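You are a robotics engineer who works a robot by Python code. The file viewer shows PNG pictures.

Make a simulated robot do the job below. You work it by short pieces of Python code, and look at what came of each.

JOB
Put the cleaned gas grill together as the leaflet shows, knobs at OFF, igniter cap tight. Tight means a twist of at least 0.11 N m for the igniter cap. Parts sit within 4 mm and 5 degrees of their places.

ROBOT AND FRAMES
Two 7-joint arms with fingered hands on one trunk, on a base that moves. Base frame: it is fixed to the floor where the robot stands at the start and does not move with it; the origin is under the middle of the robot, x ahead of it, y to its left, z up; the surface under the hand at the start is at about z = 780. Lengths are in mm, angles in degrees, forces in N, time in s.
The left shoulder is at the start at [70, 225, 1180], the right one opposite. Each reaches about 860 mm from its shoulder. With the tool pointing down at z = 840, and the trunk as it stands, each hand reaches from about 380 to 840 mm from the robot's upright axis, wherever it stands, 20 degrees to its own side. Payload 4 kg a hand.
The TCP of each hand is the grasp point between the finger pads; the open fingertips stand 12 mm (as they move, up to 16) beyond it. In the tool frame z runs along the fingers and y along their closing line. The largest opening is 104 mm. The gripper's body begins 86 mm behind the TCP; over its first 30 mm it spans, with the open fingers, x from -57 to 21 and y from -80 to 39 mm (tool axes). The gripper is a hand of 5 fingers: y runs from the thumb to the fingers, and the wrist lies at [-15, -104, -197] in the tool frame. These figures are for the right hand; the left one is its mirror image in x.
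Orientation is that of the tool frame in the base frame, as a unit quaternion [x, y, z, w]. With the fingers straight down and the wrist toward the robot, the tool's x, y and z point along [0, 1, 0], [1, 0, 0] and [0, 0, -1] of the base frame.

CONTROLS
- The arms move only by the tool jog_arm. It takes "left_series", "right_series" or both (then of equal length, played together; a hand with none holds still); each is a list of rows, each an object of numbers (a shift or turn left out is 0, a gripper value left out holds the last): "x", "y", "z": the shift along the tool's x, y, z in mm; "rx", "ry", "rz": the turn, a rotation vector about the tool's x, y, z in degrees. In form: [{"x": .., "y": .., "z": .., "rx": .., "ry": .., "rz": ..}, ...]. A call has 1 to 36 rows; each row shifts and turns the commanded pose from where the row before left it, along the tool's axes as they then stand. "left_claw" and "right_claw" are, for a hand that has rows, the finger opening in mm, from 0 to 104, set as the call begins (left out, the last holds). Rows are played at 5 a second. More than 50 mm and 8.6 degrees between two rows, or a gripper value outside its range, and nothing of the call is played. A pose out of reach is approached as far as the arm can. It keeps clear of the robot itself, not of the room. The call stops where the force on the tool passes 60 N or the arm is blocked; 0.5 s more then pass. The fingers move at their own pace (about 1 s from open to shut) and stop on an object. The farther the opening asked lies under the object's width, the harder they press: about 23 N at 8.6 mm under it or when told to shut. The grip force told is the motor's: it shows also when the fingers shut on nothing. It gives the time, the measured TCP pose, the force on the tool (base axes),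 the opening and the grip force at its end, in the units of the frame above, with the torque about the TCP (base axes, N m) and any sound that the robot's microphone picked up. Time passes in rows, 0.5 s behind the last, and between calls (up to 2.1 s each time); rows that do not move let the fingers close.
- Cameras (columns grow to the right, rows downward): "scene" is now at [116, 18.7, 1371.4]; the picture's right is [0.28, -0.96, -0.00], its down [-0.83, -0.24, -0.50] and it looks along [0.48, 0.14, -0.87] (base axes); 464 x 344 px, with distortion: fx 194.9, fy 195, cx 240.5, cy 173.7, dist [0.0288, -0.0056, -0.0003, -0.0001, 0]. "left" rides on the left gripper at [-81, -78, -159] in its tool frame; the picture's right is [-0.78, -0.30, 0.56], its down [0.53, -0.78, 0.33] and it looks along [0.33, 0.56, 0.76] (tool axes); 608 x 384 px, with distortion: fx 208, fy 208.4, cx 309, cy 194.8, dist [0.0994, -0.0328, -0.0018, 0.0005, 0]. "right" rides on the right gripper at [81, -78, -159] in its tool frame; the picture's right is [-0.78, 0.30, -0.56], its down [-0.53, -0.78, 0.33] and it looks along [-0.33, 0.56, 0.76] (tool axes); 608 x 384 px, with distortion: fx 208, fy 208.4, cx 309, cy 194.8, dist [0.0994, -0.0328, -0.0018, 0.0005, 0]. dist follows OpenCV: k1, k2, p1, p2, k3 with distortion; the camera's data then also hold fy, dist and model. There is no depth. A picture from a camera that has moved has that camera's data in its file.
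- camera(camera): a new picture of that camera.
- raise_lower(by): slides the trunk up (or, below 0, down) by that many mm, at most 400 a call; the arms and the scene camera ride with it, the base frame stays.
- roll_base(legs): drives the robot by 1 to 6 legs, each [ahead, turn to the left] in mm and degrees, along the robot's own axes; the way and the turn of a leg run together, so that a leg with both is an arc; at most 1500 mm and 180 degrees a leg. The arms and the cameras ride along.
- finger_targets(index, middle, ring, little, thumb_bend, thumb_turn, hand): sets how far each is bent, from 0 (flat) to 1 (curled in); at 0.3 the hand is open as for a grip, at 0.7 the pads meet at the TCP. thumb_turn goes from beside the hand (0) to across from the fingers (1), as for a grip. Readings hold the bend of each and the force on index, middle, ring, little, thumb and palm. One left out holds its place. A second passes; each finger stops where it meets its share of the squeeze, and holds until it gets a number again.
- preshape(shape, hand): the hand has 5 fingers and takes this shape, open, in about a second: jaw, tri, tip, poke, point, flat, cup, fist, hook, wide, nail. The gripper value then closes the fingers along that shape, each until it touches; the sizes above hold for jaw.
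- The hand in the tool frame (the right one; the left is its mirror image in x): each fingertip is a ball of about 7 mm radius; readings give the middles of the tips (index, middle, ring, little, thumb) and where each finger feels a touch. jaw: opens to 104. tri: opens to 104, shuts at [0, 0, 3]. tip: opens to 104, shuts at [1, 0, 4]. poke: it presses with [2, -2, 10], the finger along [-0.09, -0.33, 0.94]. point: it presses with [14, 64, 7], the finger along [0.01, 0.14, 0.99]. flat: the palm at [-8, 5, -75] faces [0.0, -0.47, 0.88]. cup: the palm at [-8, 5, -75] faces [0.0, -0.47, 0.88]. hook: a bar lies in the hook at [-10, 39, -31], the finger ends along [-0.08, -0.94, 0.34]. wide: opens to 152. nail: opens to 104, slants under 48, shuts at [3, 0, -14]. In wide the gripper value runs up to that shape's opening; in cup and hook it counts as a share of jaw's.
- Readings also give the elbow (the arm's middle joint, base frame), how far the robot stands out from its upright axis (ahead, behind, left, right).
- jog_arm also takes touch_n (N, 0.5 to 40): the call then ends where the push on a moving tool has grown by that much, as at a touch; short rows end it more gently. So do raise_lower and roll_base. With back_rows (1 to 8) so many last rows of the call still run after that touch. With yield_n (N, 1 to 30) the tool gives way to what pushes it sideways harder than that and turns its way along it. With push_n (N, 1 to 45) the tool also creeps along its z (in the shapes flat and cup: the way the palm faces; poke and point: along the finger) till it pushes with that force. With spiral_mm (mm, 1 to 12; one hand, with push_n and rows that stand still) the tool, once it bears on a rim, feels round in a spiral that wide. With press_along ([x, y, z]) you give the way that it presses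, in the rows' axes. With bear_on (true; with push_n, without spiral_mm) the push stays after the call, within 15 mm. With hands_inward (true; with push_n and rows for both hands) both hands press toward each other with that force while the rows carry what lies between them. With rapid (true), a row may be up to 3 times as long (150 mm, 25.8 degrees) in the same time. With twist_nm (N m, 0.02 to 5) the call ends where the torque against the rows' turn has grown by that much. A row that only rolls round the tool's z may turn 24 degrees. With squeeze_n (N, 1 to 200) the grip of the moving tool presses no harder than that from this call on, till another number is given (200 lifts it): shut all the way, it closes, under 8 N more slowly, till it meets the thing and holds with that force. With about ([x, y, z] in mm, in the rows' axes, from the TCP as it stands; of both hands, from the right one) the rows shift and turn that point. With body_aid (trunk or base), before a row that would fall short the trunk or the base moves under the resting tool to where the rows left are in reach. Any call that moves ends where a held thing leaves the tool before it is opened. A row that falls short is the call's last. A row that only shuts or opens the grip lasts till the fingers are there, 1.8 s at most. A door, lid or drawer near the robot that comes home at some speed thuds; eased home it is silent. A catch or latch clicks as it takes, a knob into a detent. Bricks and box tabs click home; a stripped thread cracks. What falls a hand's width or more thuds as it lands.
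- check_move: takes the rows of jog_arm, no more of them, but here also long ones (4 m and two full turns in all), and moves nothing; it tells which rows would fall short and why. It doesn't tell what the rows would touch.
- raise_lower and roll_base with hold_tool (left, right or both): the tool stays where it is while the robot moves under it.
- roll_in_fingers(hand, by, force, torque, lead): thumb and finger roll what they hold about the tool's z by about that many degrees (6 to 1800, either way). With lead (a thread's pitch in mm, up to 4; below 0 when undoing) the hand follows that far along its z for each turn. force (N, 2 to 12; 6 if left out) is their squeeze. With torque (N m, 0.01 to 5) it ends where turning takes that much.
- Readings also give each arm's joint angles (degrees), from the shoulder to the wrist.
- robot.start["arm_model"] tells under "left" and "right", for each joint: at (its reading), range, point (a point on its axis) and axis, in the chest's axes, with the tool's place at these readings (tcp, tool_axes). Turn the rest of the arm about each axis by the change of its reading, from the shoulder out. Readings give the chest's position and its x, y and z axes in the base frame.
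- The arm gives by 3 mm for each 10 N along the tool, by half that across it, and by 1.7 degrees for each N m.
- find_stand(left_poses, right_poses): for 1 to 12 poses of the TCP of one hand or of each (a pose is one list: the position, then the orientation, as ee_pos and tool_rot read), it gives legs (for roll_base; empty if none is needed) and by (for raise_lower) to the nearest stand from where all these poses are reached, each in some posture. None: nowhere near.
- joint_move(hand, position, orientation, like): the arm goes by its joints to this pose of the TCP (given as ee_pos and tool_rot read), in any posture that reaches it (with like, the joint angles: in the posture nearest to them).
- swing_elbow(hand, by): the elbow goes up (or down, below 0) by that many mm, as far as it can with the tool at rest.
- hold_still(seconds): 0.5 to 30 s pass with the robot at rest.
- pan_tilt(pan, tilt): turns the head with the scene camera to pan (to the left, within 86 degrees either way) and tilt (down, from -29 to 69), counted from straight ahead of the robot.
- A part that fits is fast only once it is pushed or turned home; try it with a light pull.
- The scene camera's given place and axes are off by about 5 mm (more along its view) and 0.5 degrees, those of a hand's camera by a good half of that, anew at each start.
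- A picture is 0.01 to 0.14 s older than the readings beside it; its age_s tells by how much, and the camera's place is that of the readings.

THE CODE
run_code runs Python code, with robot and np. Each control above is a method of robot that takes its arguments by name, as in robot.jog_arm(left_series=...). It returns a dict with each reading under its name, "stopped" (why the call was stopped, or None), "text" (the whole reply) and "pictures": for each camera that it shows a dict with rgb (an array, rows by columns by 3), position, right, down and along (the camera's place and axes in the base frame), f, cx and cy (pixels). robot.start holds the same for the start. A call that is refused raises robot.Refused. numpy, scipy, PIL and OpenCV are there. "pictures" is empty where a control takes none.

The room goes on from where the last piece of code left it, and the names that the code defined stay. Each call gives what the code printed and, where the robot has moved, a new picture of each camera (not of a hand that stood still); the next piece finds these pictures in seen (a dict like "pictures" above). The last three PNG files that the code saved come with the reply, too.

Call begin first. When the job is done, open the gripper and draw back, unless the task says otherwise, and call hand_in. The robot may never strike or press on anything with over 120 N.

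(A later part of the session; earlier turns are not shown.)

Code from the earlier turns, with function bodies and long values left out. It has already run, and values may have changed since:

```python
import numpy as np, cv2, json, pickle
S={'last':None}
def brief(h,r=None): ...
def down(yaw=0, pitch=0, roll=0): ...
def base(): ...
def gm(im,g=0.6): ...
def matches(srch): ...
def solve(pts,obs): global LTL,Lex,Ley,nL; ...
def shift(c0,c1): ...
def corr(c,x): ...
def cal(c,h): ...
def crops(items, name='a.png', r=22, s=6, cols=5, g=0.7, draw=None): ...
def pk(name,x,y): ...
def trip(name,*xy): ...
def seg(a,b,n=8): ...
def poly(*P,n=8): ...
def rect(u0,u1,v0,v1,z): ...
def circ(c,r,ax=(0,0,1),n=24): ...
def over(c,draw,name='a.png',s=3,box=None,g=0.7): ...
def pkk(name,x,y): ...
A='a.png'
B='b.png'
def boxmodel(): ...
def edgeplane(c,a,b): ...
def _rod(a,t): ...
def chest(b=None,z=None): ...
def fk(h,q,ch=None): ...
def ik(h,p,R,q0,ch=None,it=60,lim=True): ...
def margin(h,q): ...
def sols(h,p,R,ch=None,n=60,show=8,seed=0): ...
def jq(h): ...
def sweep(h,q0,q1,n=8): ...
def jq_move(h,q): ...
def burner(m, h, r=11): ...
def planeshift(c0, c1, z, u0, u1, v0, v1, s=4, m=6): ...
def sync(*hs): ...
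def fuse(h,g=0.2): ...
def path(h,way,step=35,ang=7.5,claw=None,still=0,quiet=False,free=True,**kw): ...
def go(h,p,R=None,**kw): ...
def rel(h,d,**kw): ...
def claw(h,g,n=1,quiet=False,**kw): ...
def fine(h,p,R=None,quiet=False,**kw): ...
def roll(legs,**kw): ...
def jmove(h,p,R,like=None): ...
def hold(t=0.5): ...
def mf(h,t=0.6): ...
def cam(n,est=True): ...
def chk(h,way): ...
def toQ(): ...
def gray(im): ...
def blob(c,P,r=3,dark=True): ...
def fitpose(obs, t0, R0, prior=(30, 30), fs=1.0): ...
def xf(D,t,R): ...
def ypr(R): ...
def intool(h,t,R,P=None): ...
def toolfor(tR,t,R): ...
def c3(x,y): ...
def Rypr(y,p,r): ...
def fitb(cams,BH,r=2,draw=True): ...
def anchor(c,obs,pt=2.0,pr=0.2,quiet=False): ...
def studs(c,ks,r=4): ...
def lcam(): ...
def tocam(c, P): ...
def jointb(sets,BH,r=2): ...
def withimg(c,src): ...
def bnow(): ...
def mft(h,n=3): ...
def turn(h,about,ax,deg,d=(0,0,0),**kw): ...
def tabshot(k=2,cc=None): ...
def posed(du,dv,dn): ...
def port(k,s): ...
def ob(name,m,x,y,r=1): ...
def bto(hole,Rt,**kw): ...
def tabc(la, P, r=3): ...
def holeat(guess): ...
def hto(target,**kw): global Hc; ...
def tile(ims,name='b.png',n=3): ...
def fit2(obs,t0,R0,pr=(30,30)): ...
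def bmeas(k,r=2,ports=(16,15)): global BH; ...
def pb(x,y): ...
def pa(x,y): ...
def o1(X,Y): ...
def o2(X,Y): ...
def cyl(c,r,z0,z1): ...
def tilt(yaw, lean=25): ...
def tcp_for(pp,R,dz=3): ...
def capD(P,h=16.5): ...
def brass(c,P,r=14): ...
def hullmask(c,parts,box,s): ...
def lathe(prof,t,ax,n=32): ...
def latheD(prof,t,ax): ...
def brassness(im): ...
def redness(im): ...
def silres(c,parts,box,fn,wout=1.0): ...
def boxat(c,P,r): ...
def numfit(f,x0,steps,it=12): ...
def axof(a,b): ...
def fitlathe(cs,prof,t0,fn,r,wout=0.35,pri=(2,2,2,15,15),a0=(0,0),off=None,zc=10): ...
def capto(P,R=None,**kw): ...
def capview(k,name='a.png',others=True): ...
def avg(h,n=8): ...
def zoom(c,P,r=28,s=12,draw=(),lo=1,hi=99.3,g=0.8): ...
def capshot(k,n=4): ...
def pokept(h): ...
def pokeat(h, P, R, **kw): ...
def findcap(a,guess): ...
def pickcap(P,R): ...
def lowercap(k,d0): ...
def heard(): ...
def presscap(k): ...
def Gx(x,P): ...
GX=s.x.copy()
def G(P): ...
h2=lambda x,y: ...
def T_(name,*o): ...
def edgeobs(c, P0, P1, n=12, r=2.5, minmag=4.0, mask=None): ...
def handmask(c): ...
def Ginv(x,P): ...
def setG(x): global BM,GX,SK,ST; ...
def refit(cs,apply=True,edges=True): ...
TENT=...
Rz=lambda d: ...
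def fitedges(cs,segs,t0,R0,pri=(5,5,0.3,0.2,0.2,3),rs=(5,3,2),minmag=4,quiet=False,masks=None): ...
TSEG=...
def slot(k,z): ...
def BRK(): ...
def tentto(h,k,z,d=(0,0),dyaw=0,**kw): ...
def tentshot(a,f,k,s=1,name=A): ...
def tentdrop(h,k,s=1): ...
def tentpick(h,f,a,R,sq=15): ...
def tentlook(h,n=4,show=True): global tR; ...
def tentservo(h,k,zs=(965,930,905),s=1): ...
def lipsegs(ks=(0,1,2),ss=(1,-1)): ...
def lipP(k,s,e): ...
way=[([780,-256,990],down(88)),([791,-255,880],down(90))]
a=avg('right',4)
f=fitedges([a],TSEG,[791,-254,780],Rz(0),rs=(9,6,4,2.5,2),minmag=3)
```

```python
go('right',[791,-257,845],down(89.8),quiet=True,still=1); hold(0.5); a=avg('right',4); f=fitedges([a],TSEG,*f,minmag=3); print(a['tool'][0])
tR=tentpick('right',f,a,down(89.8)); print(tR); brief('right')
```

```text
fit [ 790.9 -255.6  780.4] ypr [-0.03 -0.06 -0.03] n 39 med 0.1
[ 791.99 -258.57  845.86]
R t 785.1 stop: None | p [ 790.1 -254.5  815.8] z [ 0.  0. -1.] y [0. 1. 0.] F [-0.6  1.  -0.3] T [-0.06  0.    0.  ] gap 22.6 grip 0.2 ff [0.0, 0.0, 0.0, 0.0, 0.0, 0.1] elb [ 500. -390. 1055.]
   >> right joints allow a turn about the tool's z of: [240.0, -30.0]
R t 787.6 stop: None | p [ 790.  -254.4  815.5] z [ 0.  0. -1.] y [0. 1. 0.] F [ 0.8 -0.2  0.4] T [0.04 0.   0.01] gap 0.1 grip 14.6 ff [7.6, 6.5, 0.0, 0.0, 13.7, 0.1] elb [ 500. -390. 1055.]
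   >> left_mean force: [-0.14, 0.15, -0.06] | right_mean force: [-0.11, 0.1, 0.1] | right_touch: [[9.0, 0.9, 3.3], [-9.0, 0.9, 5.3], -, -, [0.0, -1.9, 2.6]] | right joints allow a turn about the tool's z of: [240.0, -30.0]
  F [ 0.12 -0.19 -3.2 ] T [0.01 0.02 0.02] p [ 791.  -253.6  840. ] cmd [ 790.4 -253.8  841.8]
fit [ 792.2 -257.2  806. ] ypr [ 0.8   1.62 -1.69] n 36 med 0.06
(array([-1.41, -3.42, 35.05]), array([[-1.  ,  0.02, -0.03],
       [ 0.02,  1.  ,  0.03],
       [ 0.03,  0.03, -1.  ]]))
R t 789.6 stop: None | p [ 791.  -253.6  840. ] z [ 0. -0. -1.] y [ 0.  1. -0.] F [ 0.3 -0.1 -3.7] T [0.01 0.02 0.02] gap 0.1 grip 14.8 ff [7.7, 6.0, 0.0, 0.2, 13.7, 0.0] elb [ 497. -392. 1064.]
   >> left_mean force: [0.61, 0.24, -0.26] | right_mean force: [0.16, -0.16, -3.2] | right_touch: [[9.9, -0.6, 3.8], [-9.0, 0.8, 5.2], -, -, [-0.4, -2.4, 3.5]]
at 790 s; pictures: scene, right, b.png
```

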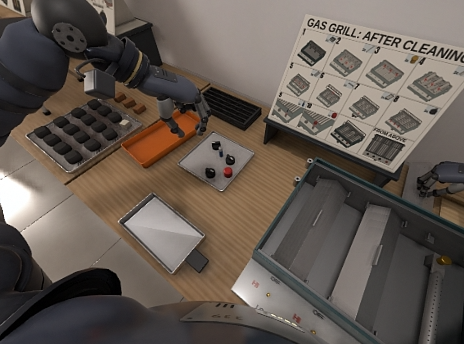

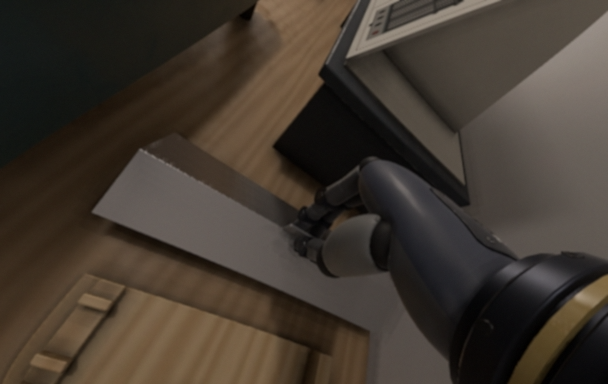

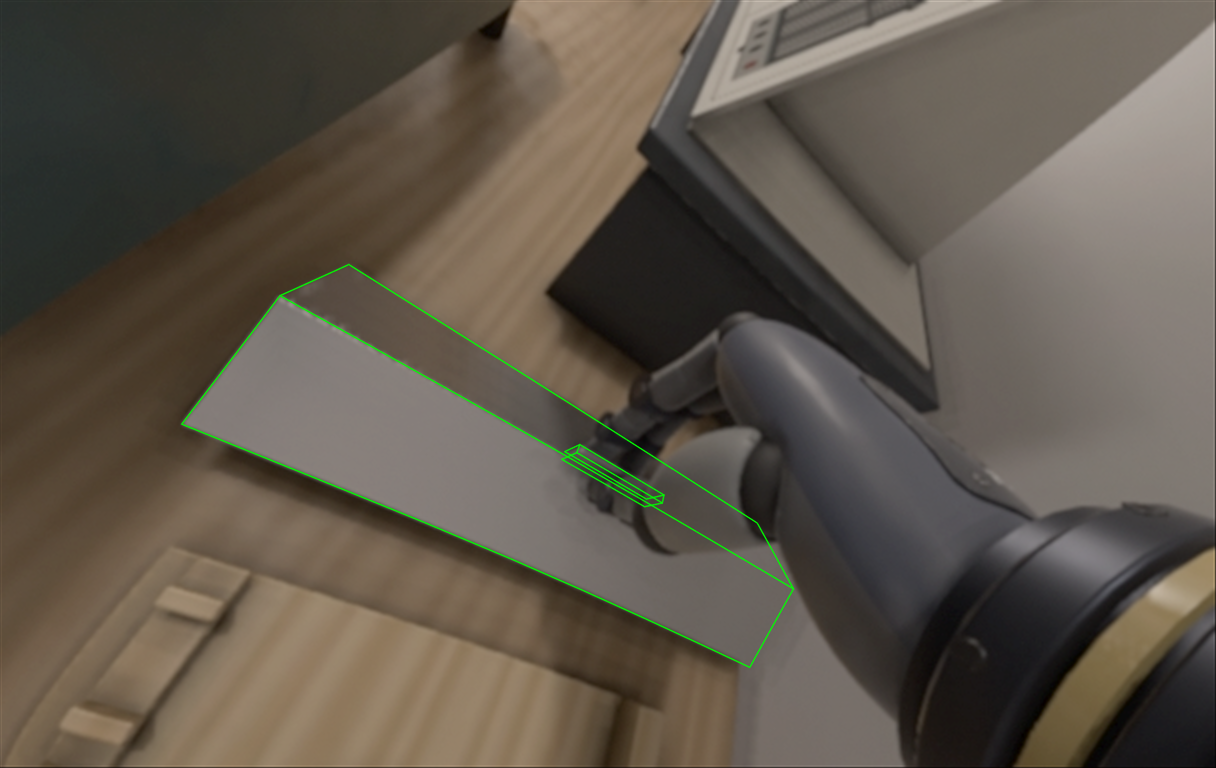

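```python
path('right',[([791,-256,1020],None),([660,-262,1020],None)],step=22); print(jq('right'))
roll([[0,-43]],hold_tool='right'); brief('right')
roll([[-150,0]]); brief('right')
roll([[0,31]],hold_tool='right'); brief('right'); print(jq('right'))
a,f=tentlook('right')
```

```text
R t 793.7 stop: None | p [ 657.6 -266.  1021.3] z [ 0.  0. -1.] y [0. 1. 0.] F [-0.2  0.3 -3. ] T [0.03 0.03 0.02] gap 0.1 grip 14.6 ff [7.5, 6.7, 0.0, 0.1, 14.2, 0.0] elb [ 390. -503. 1194.]
   >> right_touch: [[8.5, -0.2, 3.7], [-8.9, 1.1, 4.2], -, -, [0.0, -2.3, 3.8]] | right joints allow a turn about the tool's z of: [230.0, -50.0]
[ 43.9  93.2 -38.9  98.1 125.5 -76.6 -62.9]
base [104.47 -24.95 -19.4 ] None chest z 1179.5 ['right_touch: [[8.8, 0.5, 4.2], [-8.6, 1.1, 3.4], -, -, [0.0, -1.9, 2.6]]'] elbows [ 483.  387. 1134.] [ 378. -418. 1125.]
R t 800.8 stop: None | p [ 657.6 -263.3 1021.4] z [ 0.  0. -1.] y [0. 1. 0.] F [-0.5  0.  -2.7] T [-0.01  0.04 -0.02] gap 0.1 grip 14.8 ff [7.6, 6.7, 0.0, 0.0, 14.1, 0.0] elb [ 378. -418. 1125.]
   >> right_touch: [[8.8, 0.5, 4.2], [-8.6, 1.1, 3.4], -, -, [0.0, -1.9, 2.6]]
base [-36.88  24.86 -19.3 ] None chest z 1180.7 ['right_touch: [[8.2, -0.4, 3.7], [-10.8, 1.6, 3.1], -, -, [-0.1, -2.6, 3.0]]'] elbows [ 340.  436. 1134.] [ 241. -365. 1123.]
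R t 802.3 stop: None | p [ 520.1 -212.8 1019.5] z [-0.  0. -1.] y [-0.01  1.    0.  ] F [ 0.7  0.2 -3.5] T [0.03 0.02 0.02] gap 0.1 grip 15.5 ff [8.0, 6.8, 0.1, 0.0, 14.5, 0.0] elb [ 241. -365. 1123.]
   >> right_touch: [[8.2, -0.4, 3.7], [-10.8, 1.6, 3.1], -, -, [-0.1, -2.6, 3.0]]
base [-35.82  27.7   12.3 ] None chest z 1176.6 ['right_touch: [[8.6, 0.2, 3.8], [-11.1, 0.7, 3.7], -, -, [-0.3, -1.7, 3.4]]'] elbows [  67.  577. 1130.] [ 277. -432. 1104.]
R t 807.6 stop: None | p [ 518.8 -206.6 1022.9] z [-0.  0. -1.] y [-0.01  1.    0.  ] F [-0.6  0.2 -4.5] T [-0.02 -0.03  0.01] gap 0.1 grip 15.2 ff [7.8, 7.0, 0.0, 0.0, 14.6, 0.0] elb [ 277. -432. 1104.]
   >> right_touch: [[8.6, 0.2, 3.8], [-11.1, 0.7, 3.7], -, -, [-0.3, -1.7, 3.4]]
[ 55.6  63.6 -34.9  90.6 106.7 -92.7 -54.3]
fit [ 521.2 -209.4  987.7] ypr [ 2.32  1.56 -2.51] n 40 med 0.22
at 808 s; pictures: scene, right, left, a.png
```

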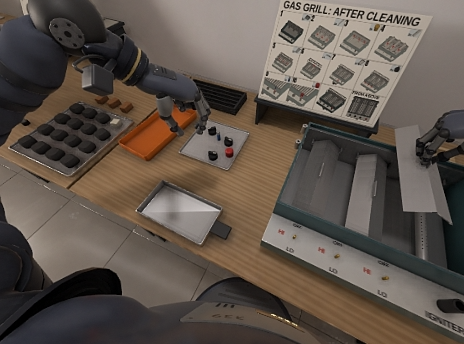

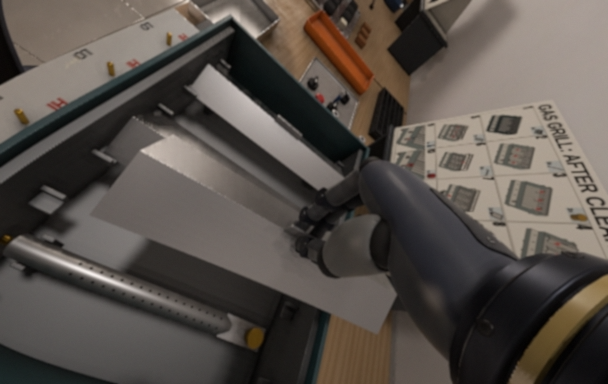

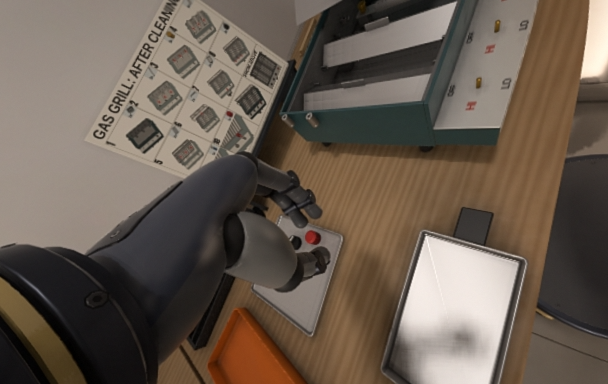

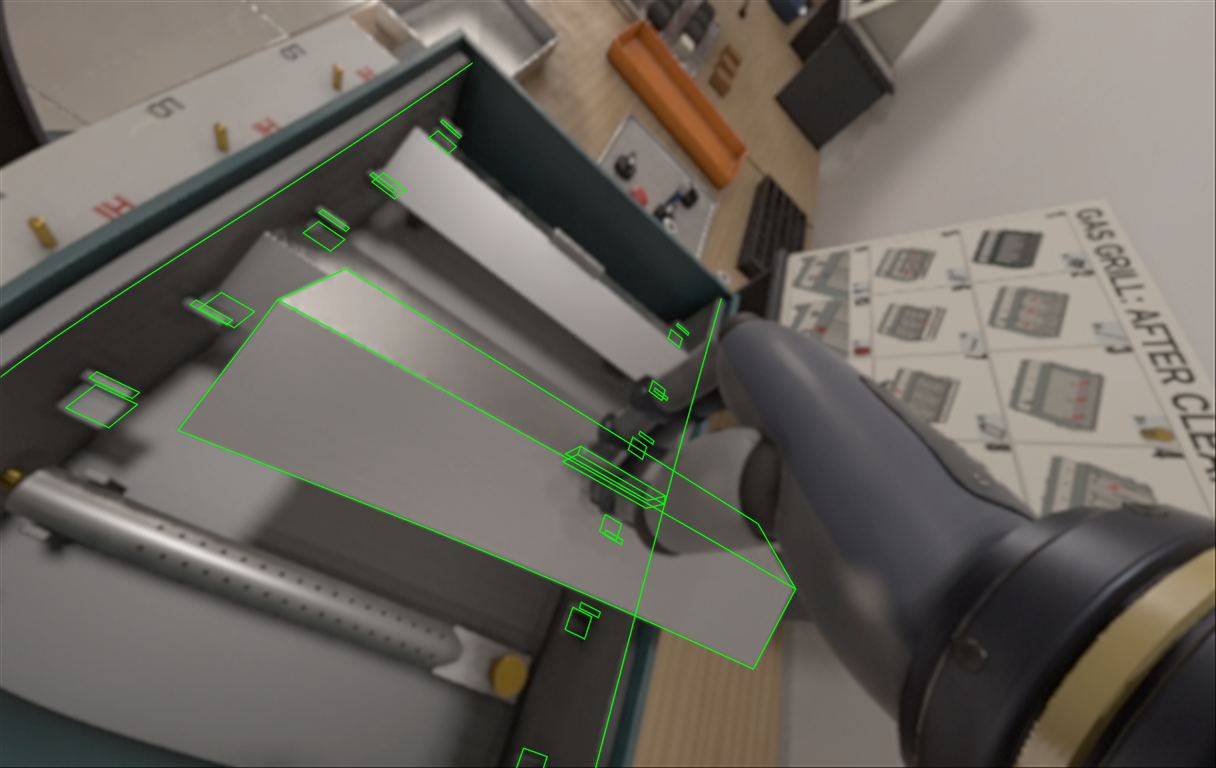

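```python
tentto('right',2,980,step=20,ang=2); hold(0.5)
a,f=tentservo('right',2,s=-1); brief('right'); over(a,xf(TENT,*f)+BRK(),B,2)
```

```text
R t 809.5 stop: None | p [ 460.6 -285.  1015.5] z [ 0.03  0.05 -1.  ] y [0.05 1.   0.05] F [-0.8 -0.7 -2.3] T [ 0.03 -0.01 -0.02] gap 0.1 grip 15.1 ff [7.9, 6.9, 0.0, 0.0, 14.5, 0.1] elb [ 172. -498. 1175.]
   >> right_touch: [[6.6, 0.2, 4.7], [-11.4, 1.3, 3.2], -, -, [-1.1, -2.5, 3.1]] | right joints allow a turn about the tool's z of: [70.0, -120.0]
fit [ 462.4 -287.2  982.9] ypr [1.28 1.98 1.25] n 39 med 0.5
fit [ 460.3 -285.2  963.7] ypr [ 1.98  0.63 -2.58] n 35 med 0.09
fit [ 463.2 -287.   927.6] ypr [-3.02  1.2   0.13] n 39 med 0.07
fit [ 461.7 -283.9  904.8] ypr [-4.22 -0.17 -0.55] n 40 med 0.04
[ 462.48 -285.17  904.79] -1.15
R t 816.7 stop: None | p [ 458.7 -279.8  937.8] z [ 0.09  0.06 -0.99] y [0.11 0.99 0.07] F [ 0.1 -0.2 -4. ] T [-0.04  0.02  0.01] gap 0.1 grip 15.5 ff [7.8, 6.7, 0.1, 0.0, 14.5, 0.0] elb [ 158. -500. 1193.]
   >> left_mean force: [-0.11, 0.06, -0.08] | right_mean force: [-0.29, 0.39, -2.18] | right_touch: [[8.0, 0.5, 4.0], [-8.6, 0.1, 2.9], -, -, [0.9, -2.6, 3.2]]
at 817 s; pictures: scene, right, a.png, b.png
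```

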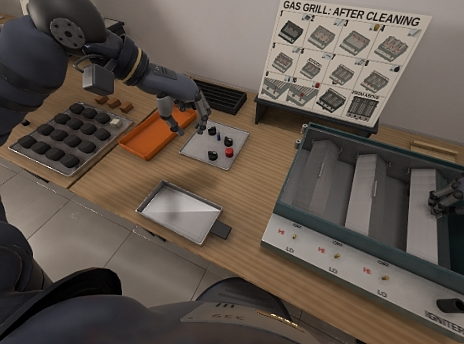

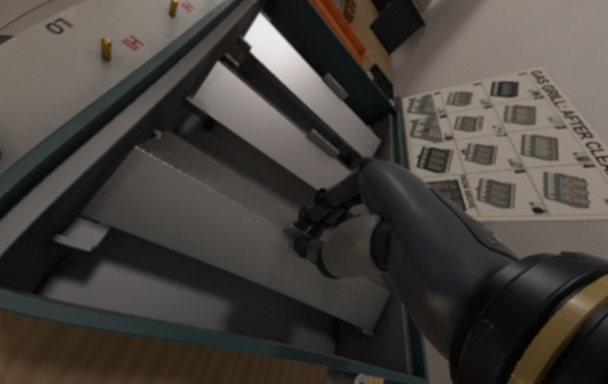

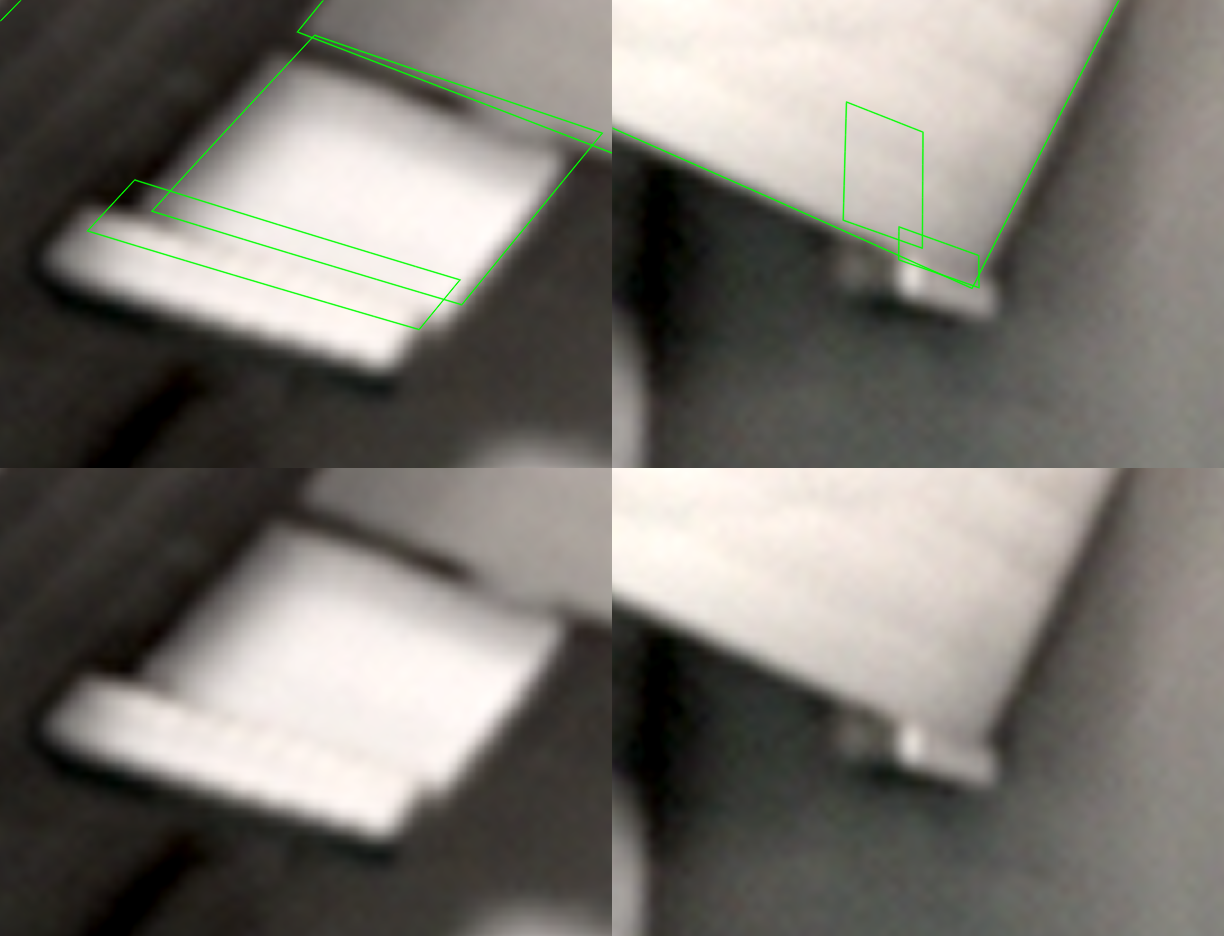

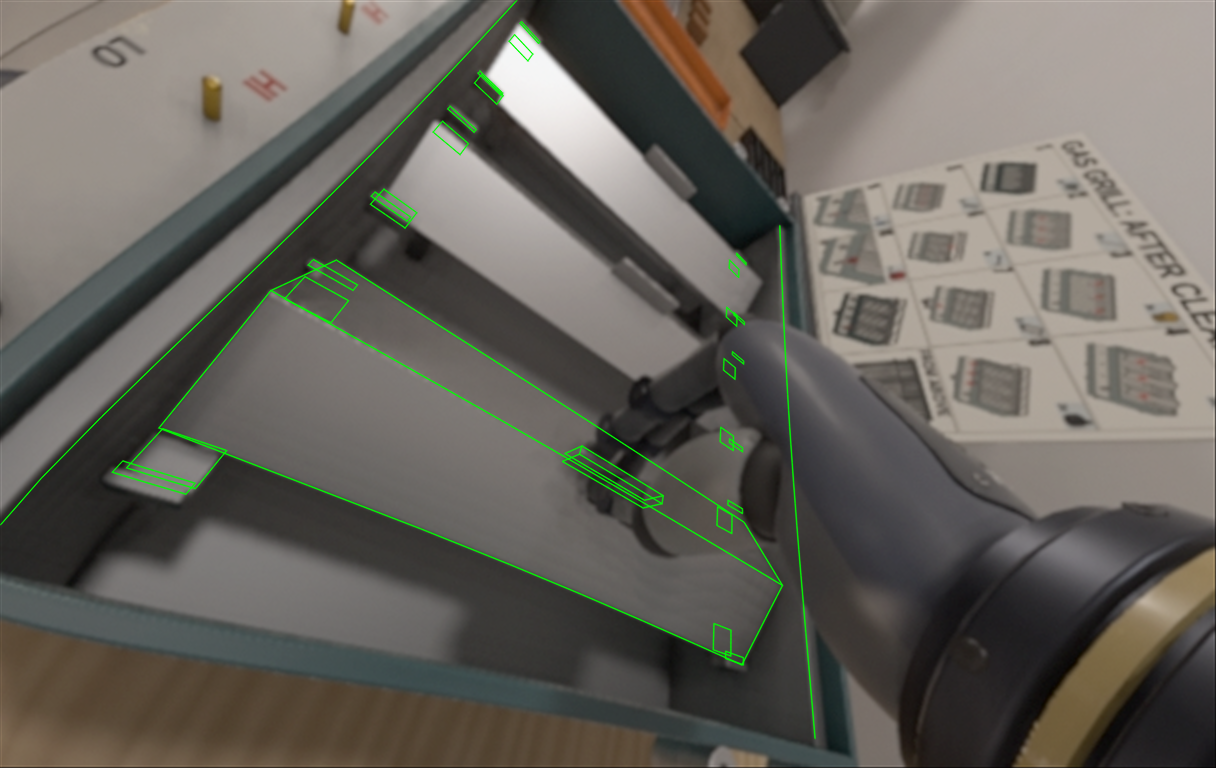

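```python
def tentalign(h,k,off,z,s,n=4):
    global a,f
    for it in range(n):
        tt,RR=slot(k,z); e=tt+[off[0],off[1],0]-f[0]; dy=GX[2]-ypr(f[1])[0]; print('err',e.round(1),round(dy,2))
        if abs(dy)<0.4 and abs(e[1])<0.9 and it>0: break
        turn(h,f[0],[0,0,1],0.75*dy,[0.5*e[0],0.75*e[1],0.6*e[2]],quiet=True,free=False,ang=1.2); hold(0.5); a,f=tentlook(h,2,show=False)
    tentshot(a,f,k,s); mft(h,1)
tentalign('right',2,(-0.5,-2.5),904,-1)
```

```text
err [ 0.3 -3.7 -0.8] 3.07
fit [ 462.4 -286.8  903.4] ypr [-3.48 -0.04 -0.03] n 39 med 0.06
err [-0.5 -0.9  0.6] 2.33
fit [ 462.5 -287.1  906.6] ypr [-2.98  0.66  2.92] n 40 med 0.14
err [-0.6 -0.6 -2.6] 1.83
fit [ 461.5 -287.2  906. ] ypr [-2.93  0.41  2.9 ] n 41 med 0.19
err [ 0.5 -0.5 -2. ] 1.78
fit [ 462.2 -287.6  903.2] ypr [-3.1  -0.3   0.87] n 41 med 0.06
  F [1.17 0.78 2.58] T [-0.01  0.04 -0.02] p [ 459.2 -284.9  937.1] cmd [ 458.7 -285.3  936.2]
at 822 s; pictures: scene, right, a.png
```

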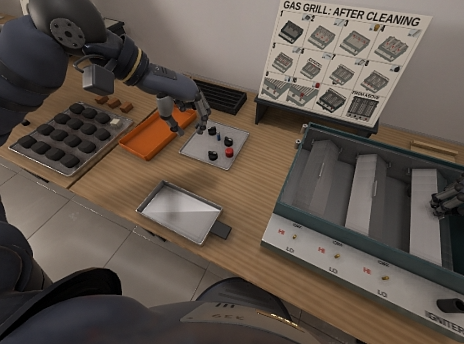

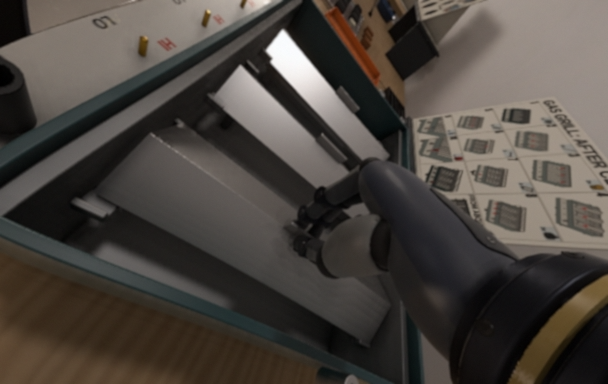

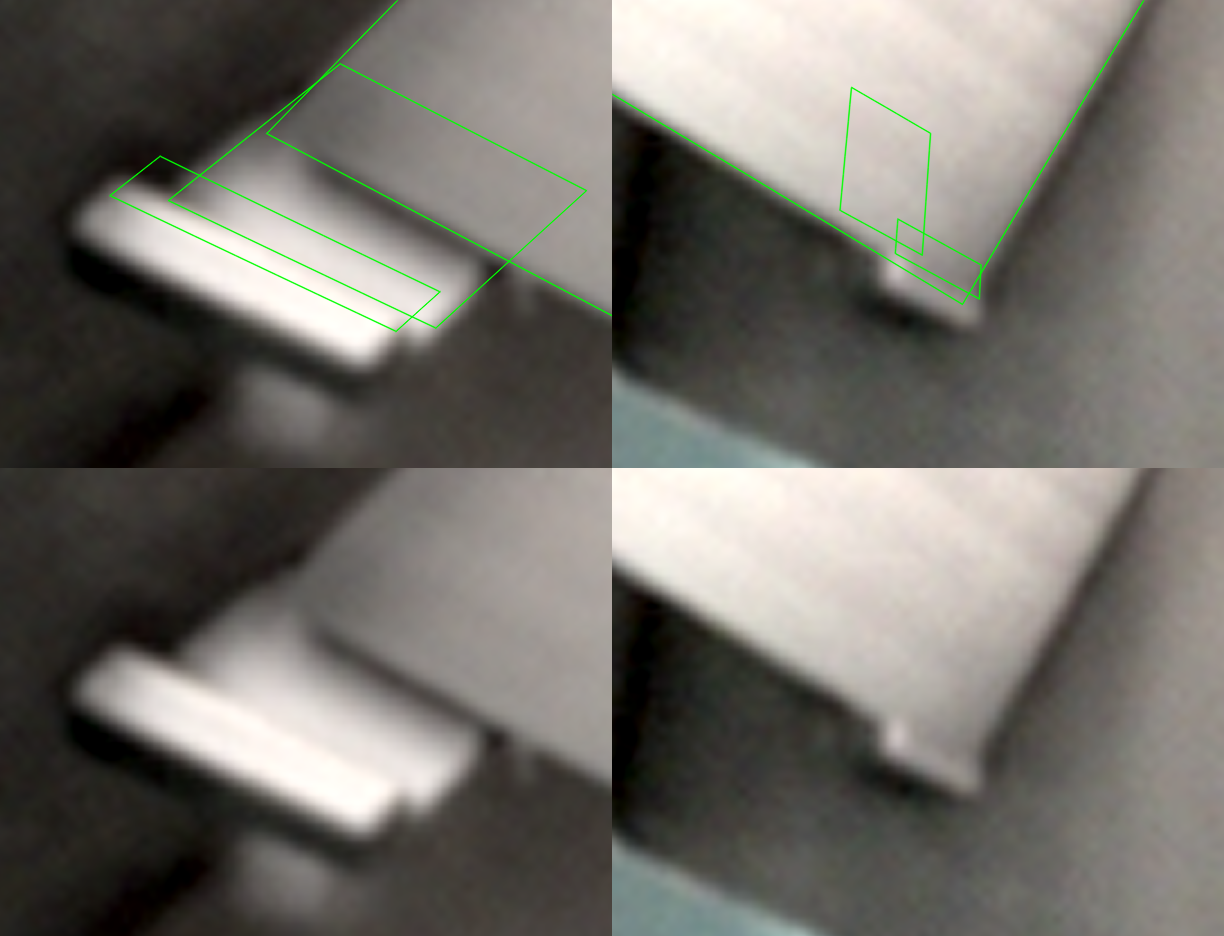

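```python
rel('right',[0,0,7],step=3,quiet=True,free=False); mft('right',2); a,f=tentlook('right',3,show=False); tentshot(a,f,2,-1); over(a,xf(TENT,*f),B,2); brief('right')
```

```text
F [ 0.01 -0.35 -3.04] T [ 0.01  0.01 -0.03] p [ 458.6 -282.9  941.7] cmd [ 458.7 -285.3  943.2]
fit [ 463.1 -289.4  911.7] ypr [1.84 1.29 3.04] n 38 med 0.43
R t 823.8 stop: None | p [ 458.6 -282.9  941.7] z [ 0.08  0.08 -0.99] y [-0.01  1.    0.08] F [-0.7 -0.4 -2.9] T [0.01 0.02 0.  ] gap 0.1 grip 14.8 ff [8.1, 7.3, 0.1, 0.0, 15.4, 0.0] elb [ 166. -495. 1178.]
   >> left_mean force: [0.05, 0.03, -0.49] | right_mean force: [-0.12, -0.59, -2.97] | right_touch: [[8.8, -0.2, 2.8], [-8.4, 0.8, 3.1], -, -, [0.3, -2.8, 3.1]]
at 824 s; pictures: scene, right, a.png, b.png
```

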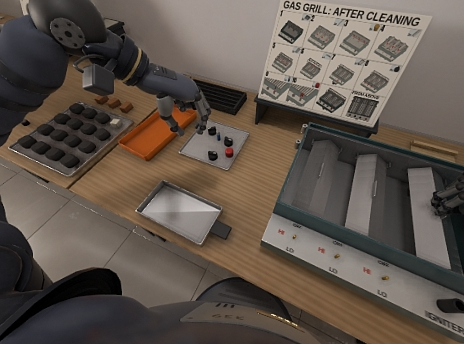

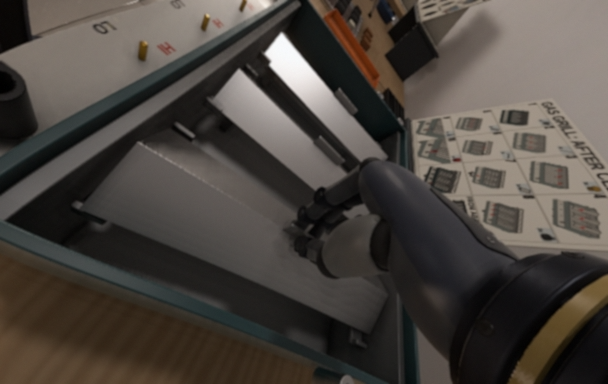

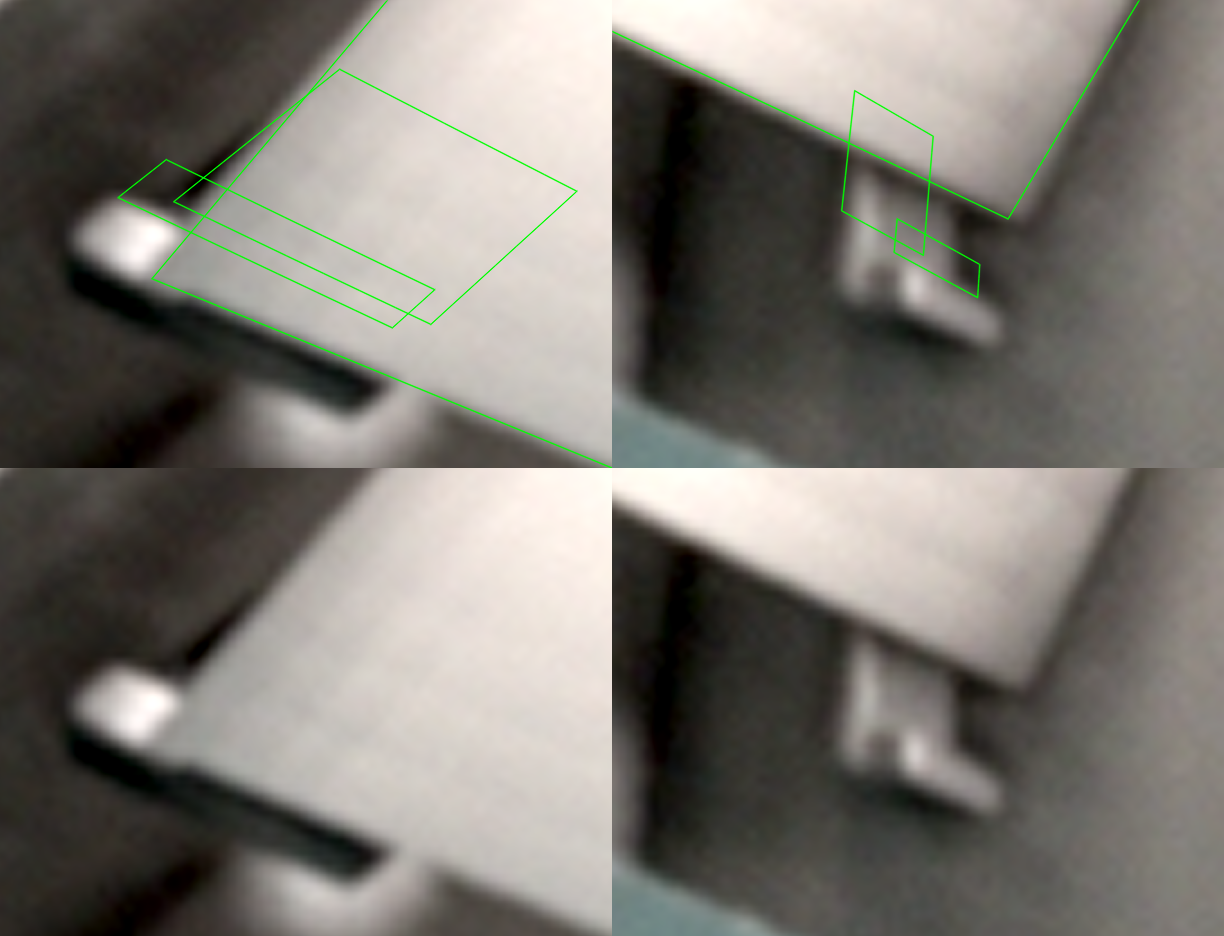

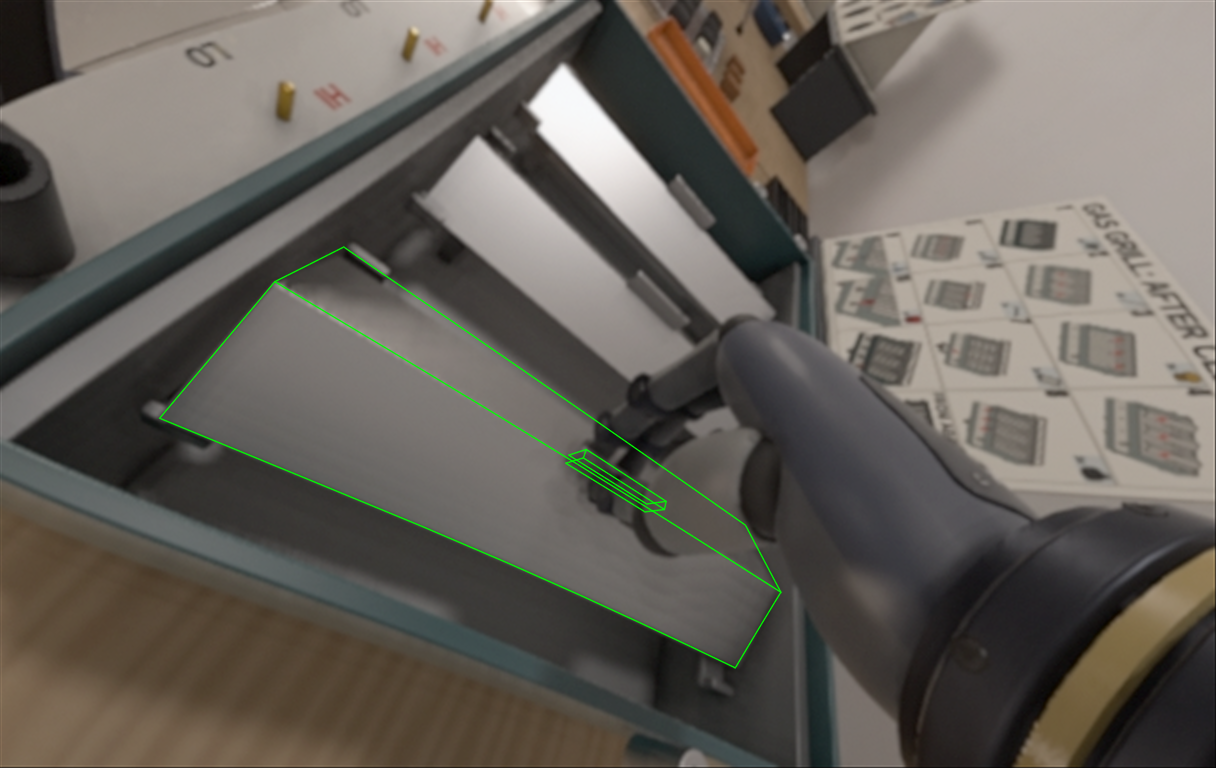

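```python
tentto('right',2,908,d=(-0.5,-3),dyaw=0.4,ang=1,quiet=True,free=False); hold(0.5); a,f=tentlook('right',3,show=False)
tentalign('right',2,(-0.5,-3),906.5,-1,n=3)
```

```text
fit [ 460.5 -286.9  903.4] ypr [-0.09 -1.05 -4.38] n 39 med 0.06
err [ 1.5 -1.2  3.1] -1.06
fit [ 460.3 -287.   906. ] ypr [-1.01 -0.85 -4.29] n 38 med 0.05
err [ 1.6 -1.2  0.5] -0.14
fit [ 461.1 -287.6  906.1] ypr [-1.06  0.34 -4.56] n 40 med 0.05
err [ 0.9 -0.6  0.4] -0.09
  F [ 0.07  0.05 -2.74] T [-0.04  0.03  0.03] p [ 458.6 -282.8  939.1] cmd [ 458.7 -283.1  940.7]
at 828 s; pictures: scene, right, a.png
```

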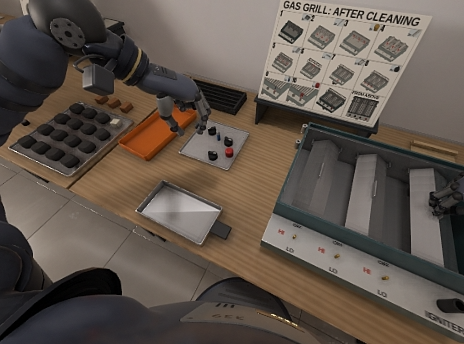

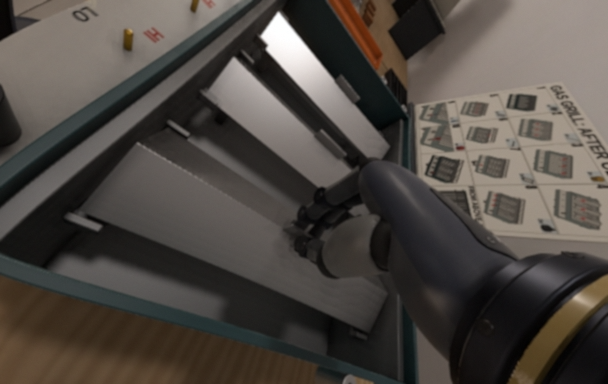

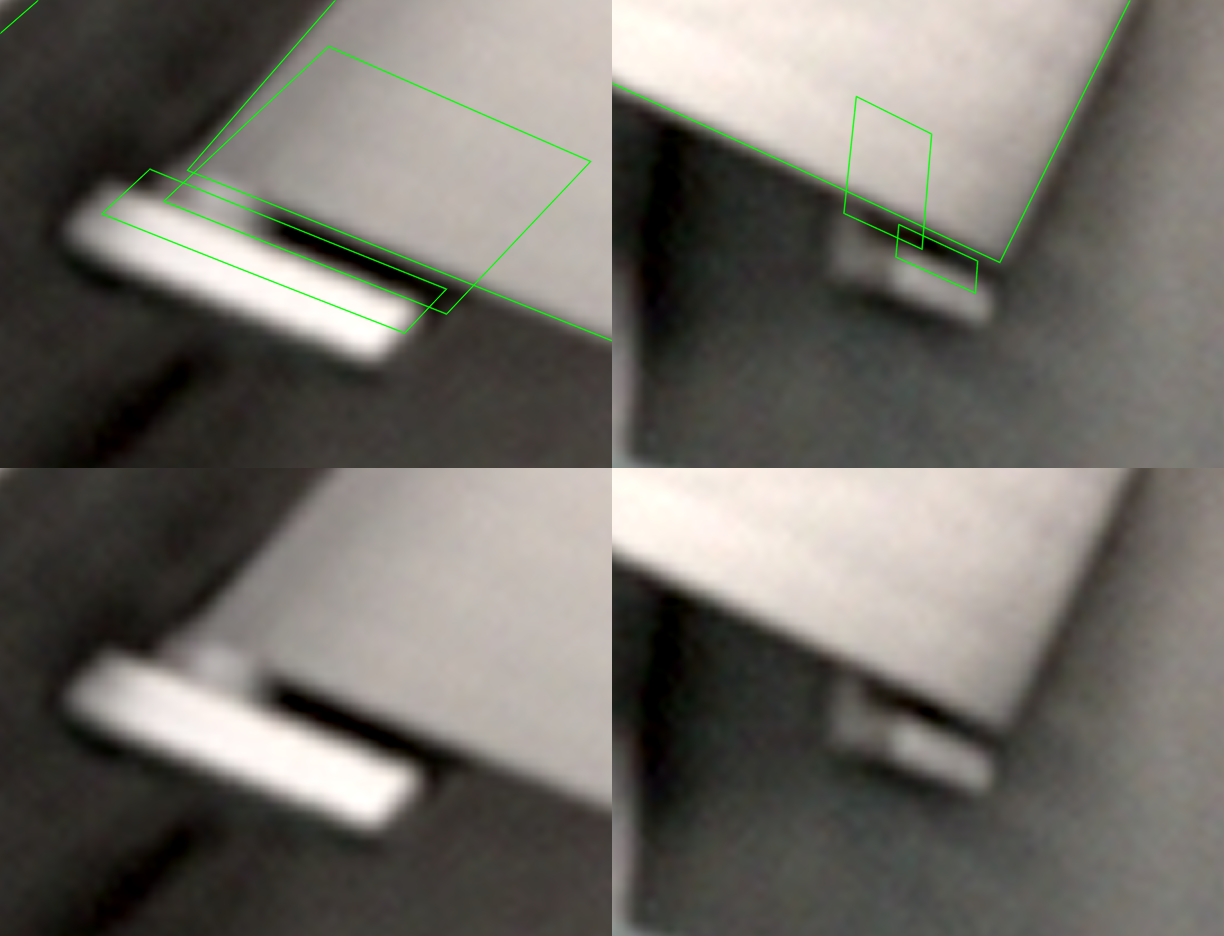

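```python
turn('right',f[0],[1,0,0],4.0,[0,-0.5,-1],quiet=True,free=False,ang=1); hold(0.5); a,f=tentlook('right',3,show=False); tentshot(a,f,2,-1,name=B)
dy=GX[2]-ypr(f[1])[0]; e=slot(2,0)[0][1]-2.8-f[0][1]; print(dy,e)
if abs(dy)<0.5 and abs(e)<1.3:
    r=rel('right',[0,0.6*e,897.5-f[0][2]],step=3,touch_n=2,free=False,quiet=True); F,T=mft('right',1)
    a,f=tentlook('right',3,show=False); tentshot(a,f,2,-1)
```

```text
fit [ 463.2 -288.   907.6] ypr [-1.59  0.52  3.89] n 39 med 0.27
0.44356630347643344 -0.018026984880577857
R t 830.8 stop: stopped in row 4 (right hand): the force on the tool changed by as much as was asked; the commanded pose now lies on the row's line, as far along as the tool got | p [ 459.5 -285.4  934.5] z [ 0.11  0.09 -0.99] y [0.05 0.99 0.09] F [-0.8  0.4 -1.1] T [0.04 0.06 0.  ] gap 0.1 grip 15.5 ff [6.9, 7.7, 0.1, 0.0, 14.5, 0.0] elb [ 158. -499. 1189.]
   >> right_touch: [[8.4, -0.2, 3.1], [-8.5, 0.6, 3.0], -, -, [-0.2, -2.1, 3.4]] | right joints allow a turn about the tool's z of: [90.0, -130.0] | stopped in row 4 (right hand): the force on the tool changed by as much as was asked; the commanded pose now lies on the row's line, as far along as the tool got
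  F [-1.1   0.07 -1.98] T [-0.04  0.03 -0.03] p [ 459.5 -285.3  934.5] cmd [ 459.5 -285.4  934.5]
fit [ 463.3 -288.4  905.6] ypr [-1.53  0.33  6.18] n 37 med 0.12
at 831 s; pictures: scene, right, b.png, a.png
```

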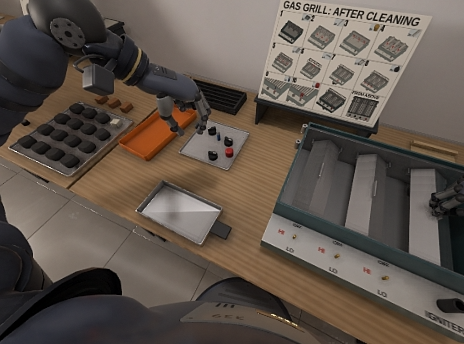

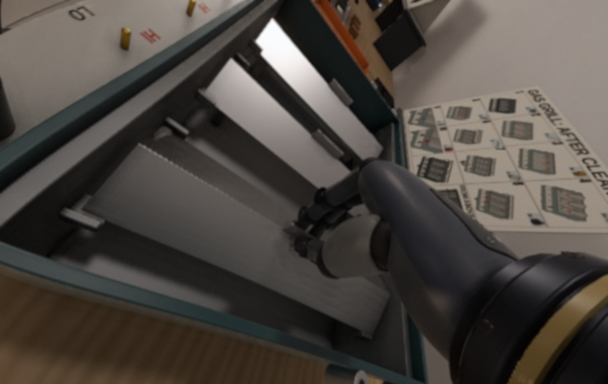

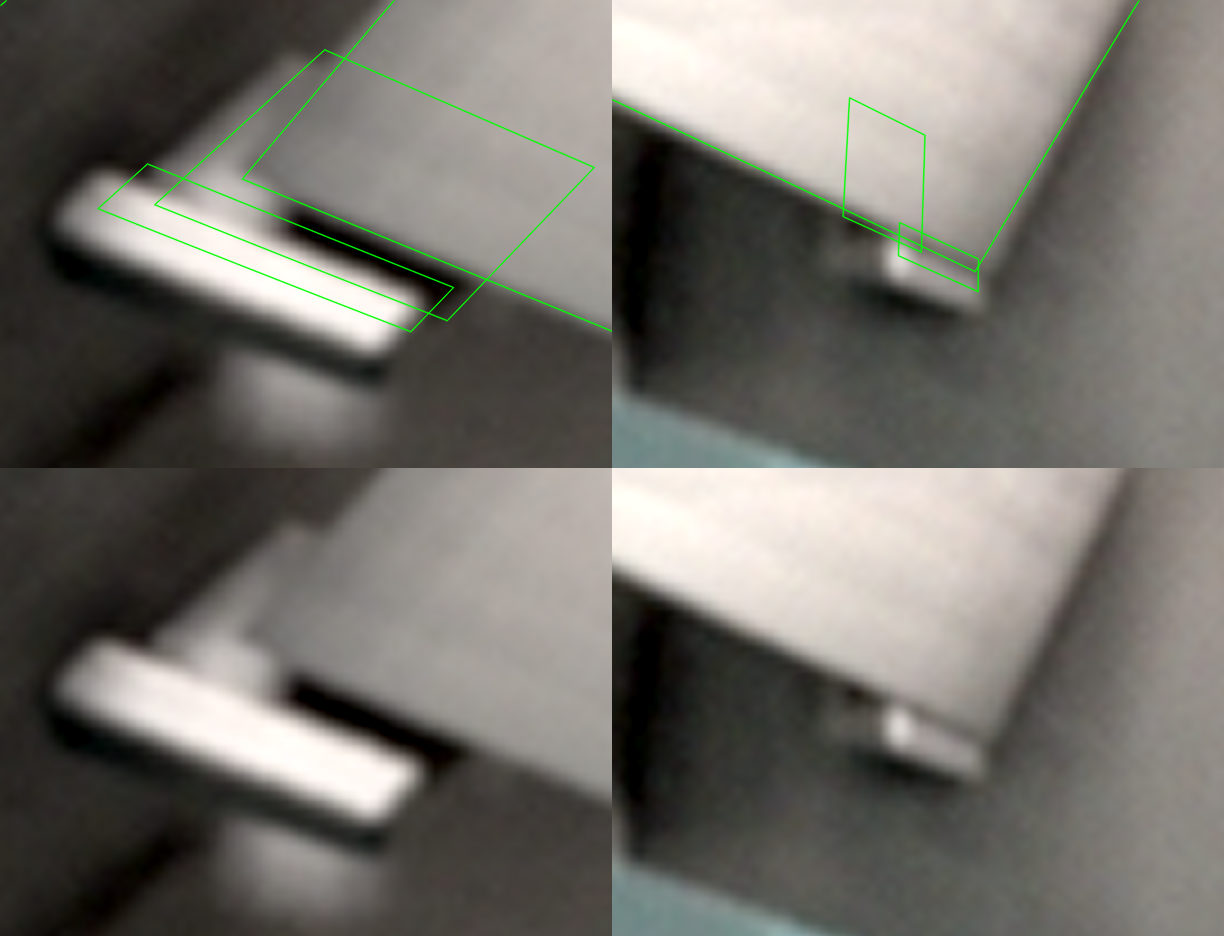

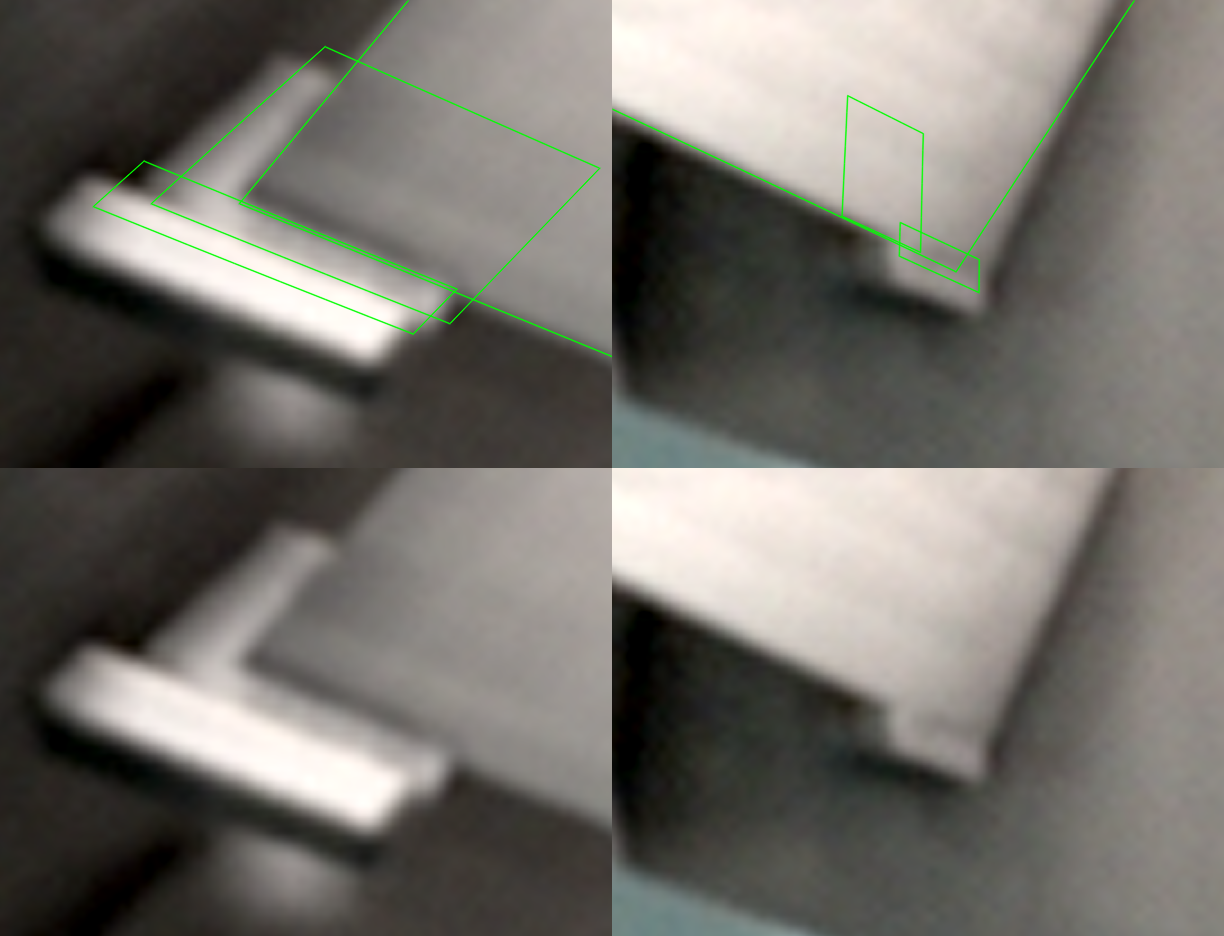

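```python
rel('right',[0,0,2.5],quiet=True,free=False)
turn('right',[463,-288,900],[0,0,1],1.0,[-1.5,0.3,0],quiet=True,free=False); mft('right',1); a=avg('right',4); tentshot(a,f,2,-1,name=B)
r=rel('right',[0,0,-7],step=3,touch_n=2,free=False,quiet=True); F,T=mft('right',1)
a=avg('right',4); tentshot(a,f,2,-1)
```

```text
F [ 0.1   0.12 -2.88] T [-0.02 -0.01 -0.01] p [ 459.2 -285.   935.9] cmd [ 457.9 -285.1  937. ]
R t 834.2 stop: stopped in row 3 (right hand): the force on the tool changed by as much as was asked; the commanded pose now lies on the row's line, as far along as the tool got | p [ 457.1 -286.1  934.5] z [ 0.11  0.09 -0.99] y [0.04 1.   0.09] F [ 0.  -0.7 -1.7] T [0.02 0.05 0.01] gap 0.1 grip 15.3 ff [8.0, 7.5, 0.0, 0.0, 15.6, 0.1] elb [ 158. -499. 1187.]
   >> right_touch: [[7.2, -0.3, 3.0], [-9.2, 1.5, 2.5], -, -, [0.2, -3.4, 3.0]] | right joints allow a turn about the tool's z of: [90.0, -130.0] | stopped in row 3 (right hand): the force on the tool changed by as much as was asked; the commanded pose now lies on the row's line, as far along as the tool got
  F [ 0.34 -0.12 -2.22] T [ 0.03  0.01 -0.01] p [ 457.2 -286.   934.5] cmd [ 457.1 -286.1  934.5]
at 835 s; pictures: scene, b.png, a.png
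```

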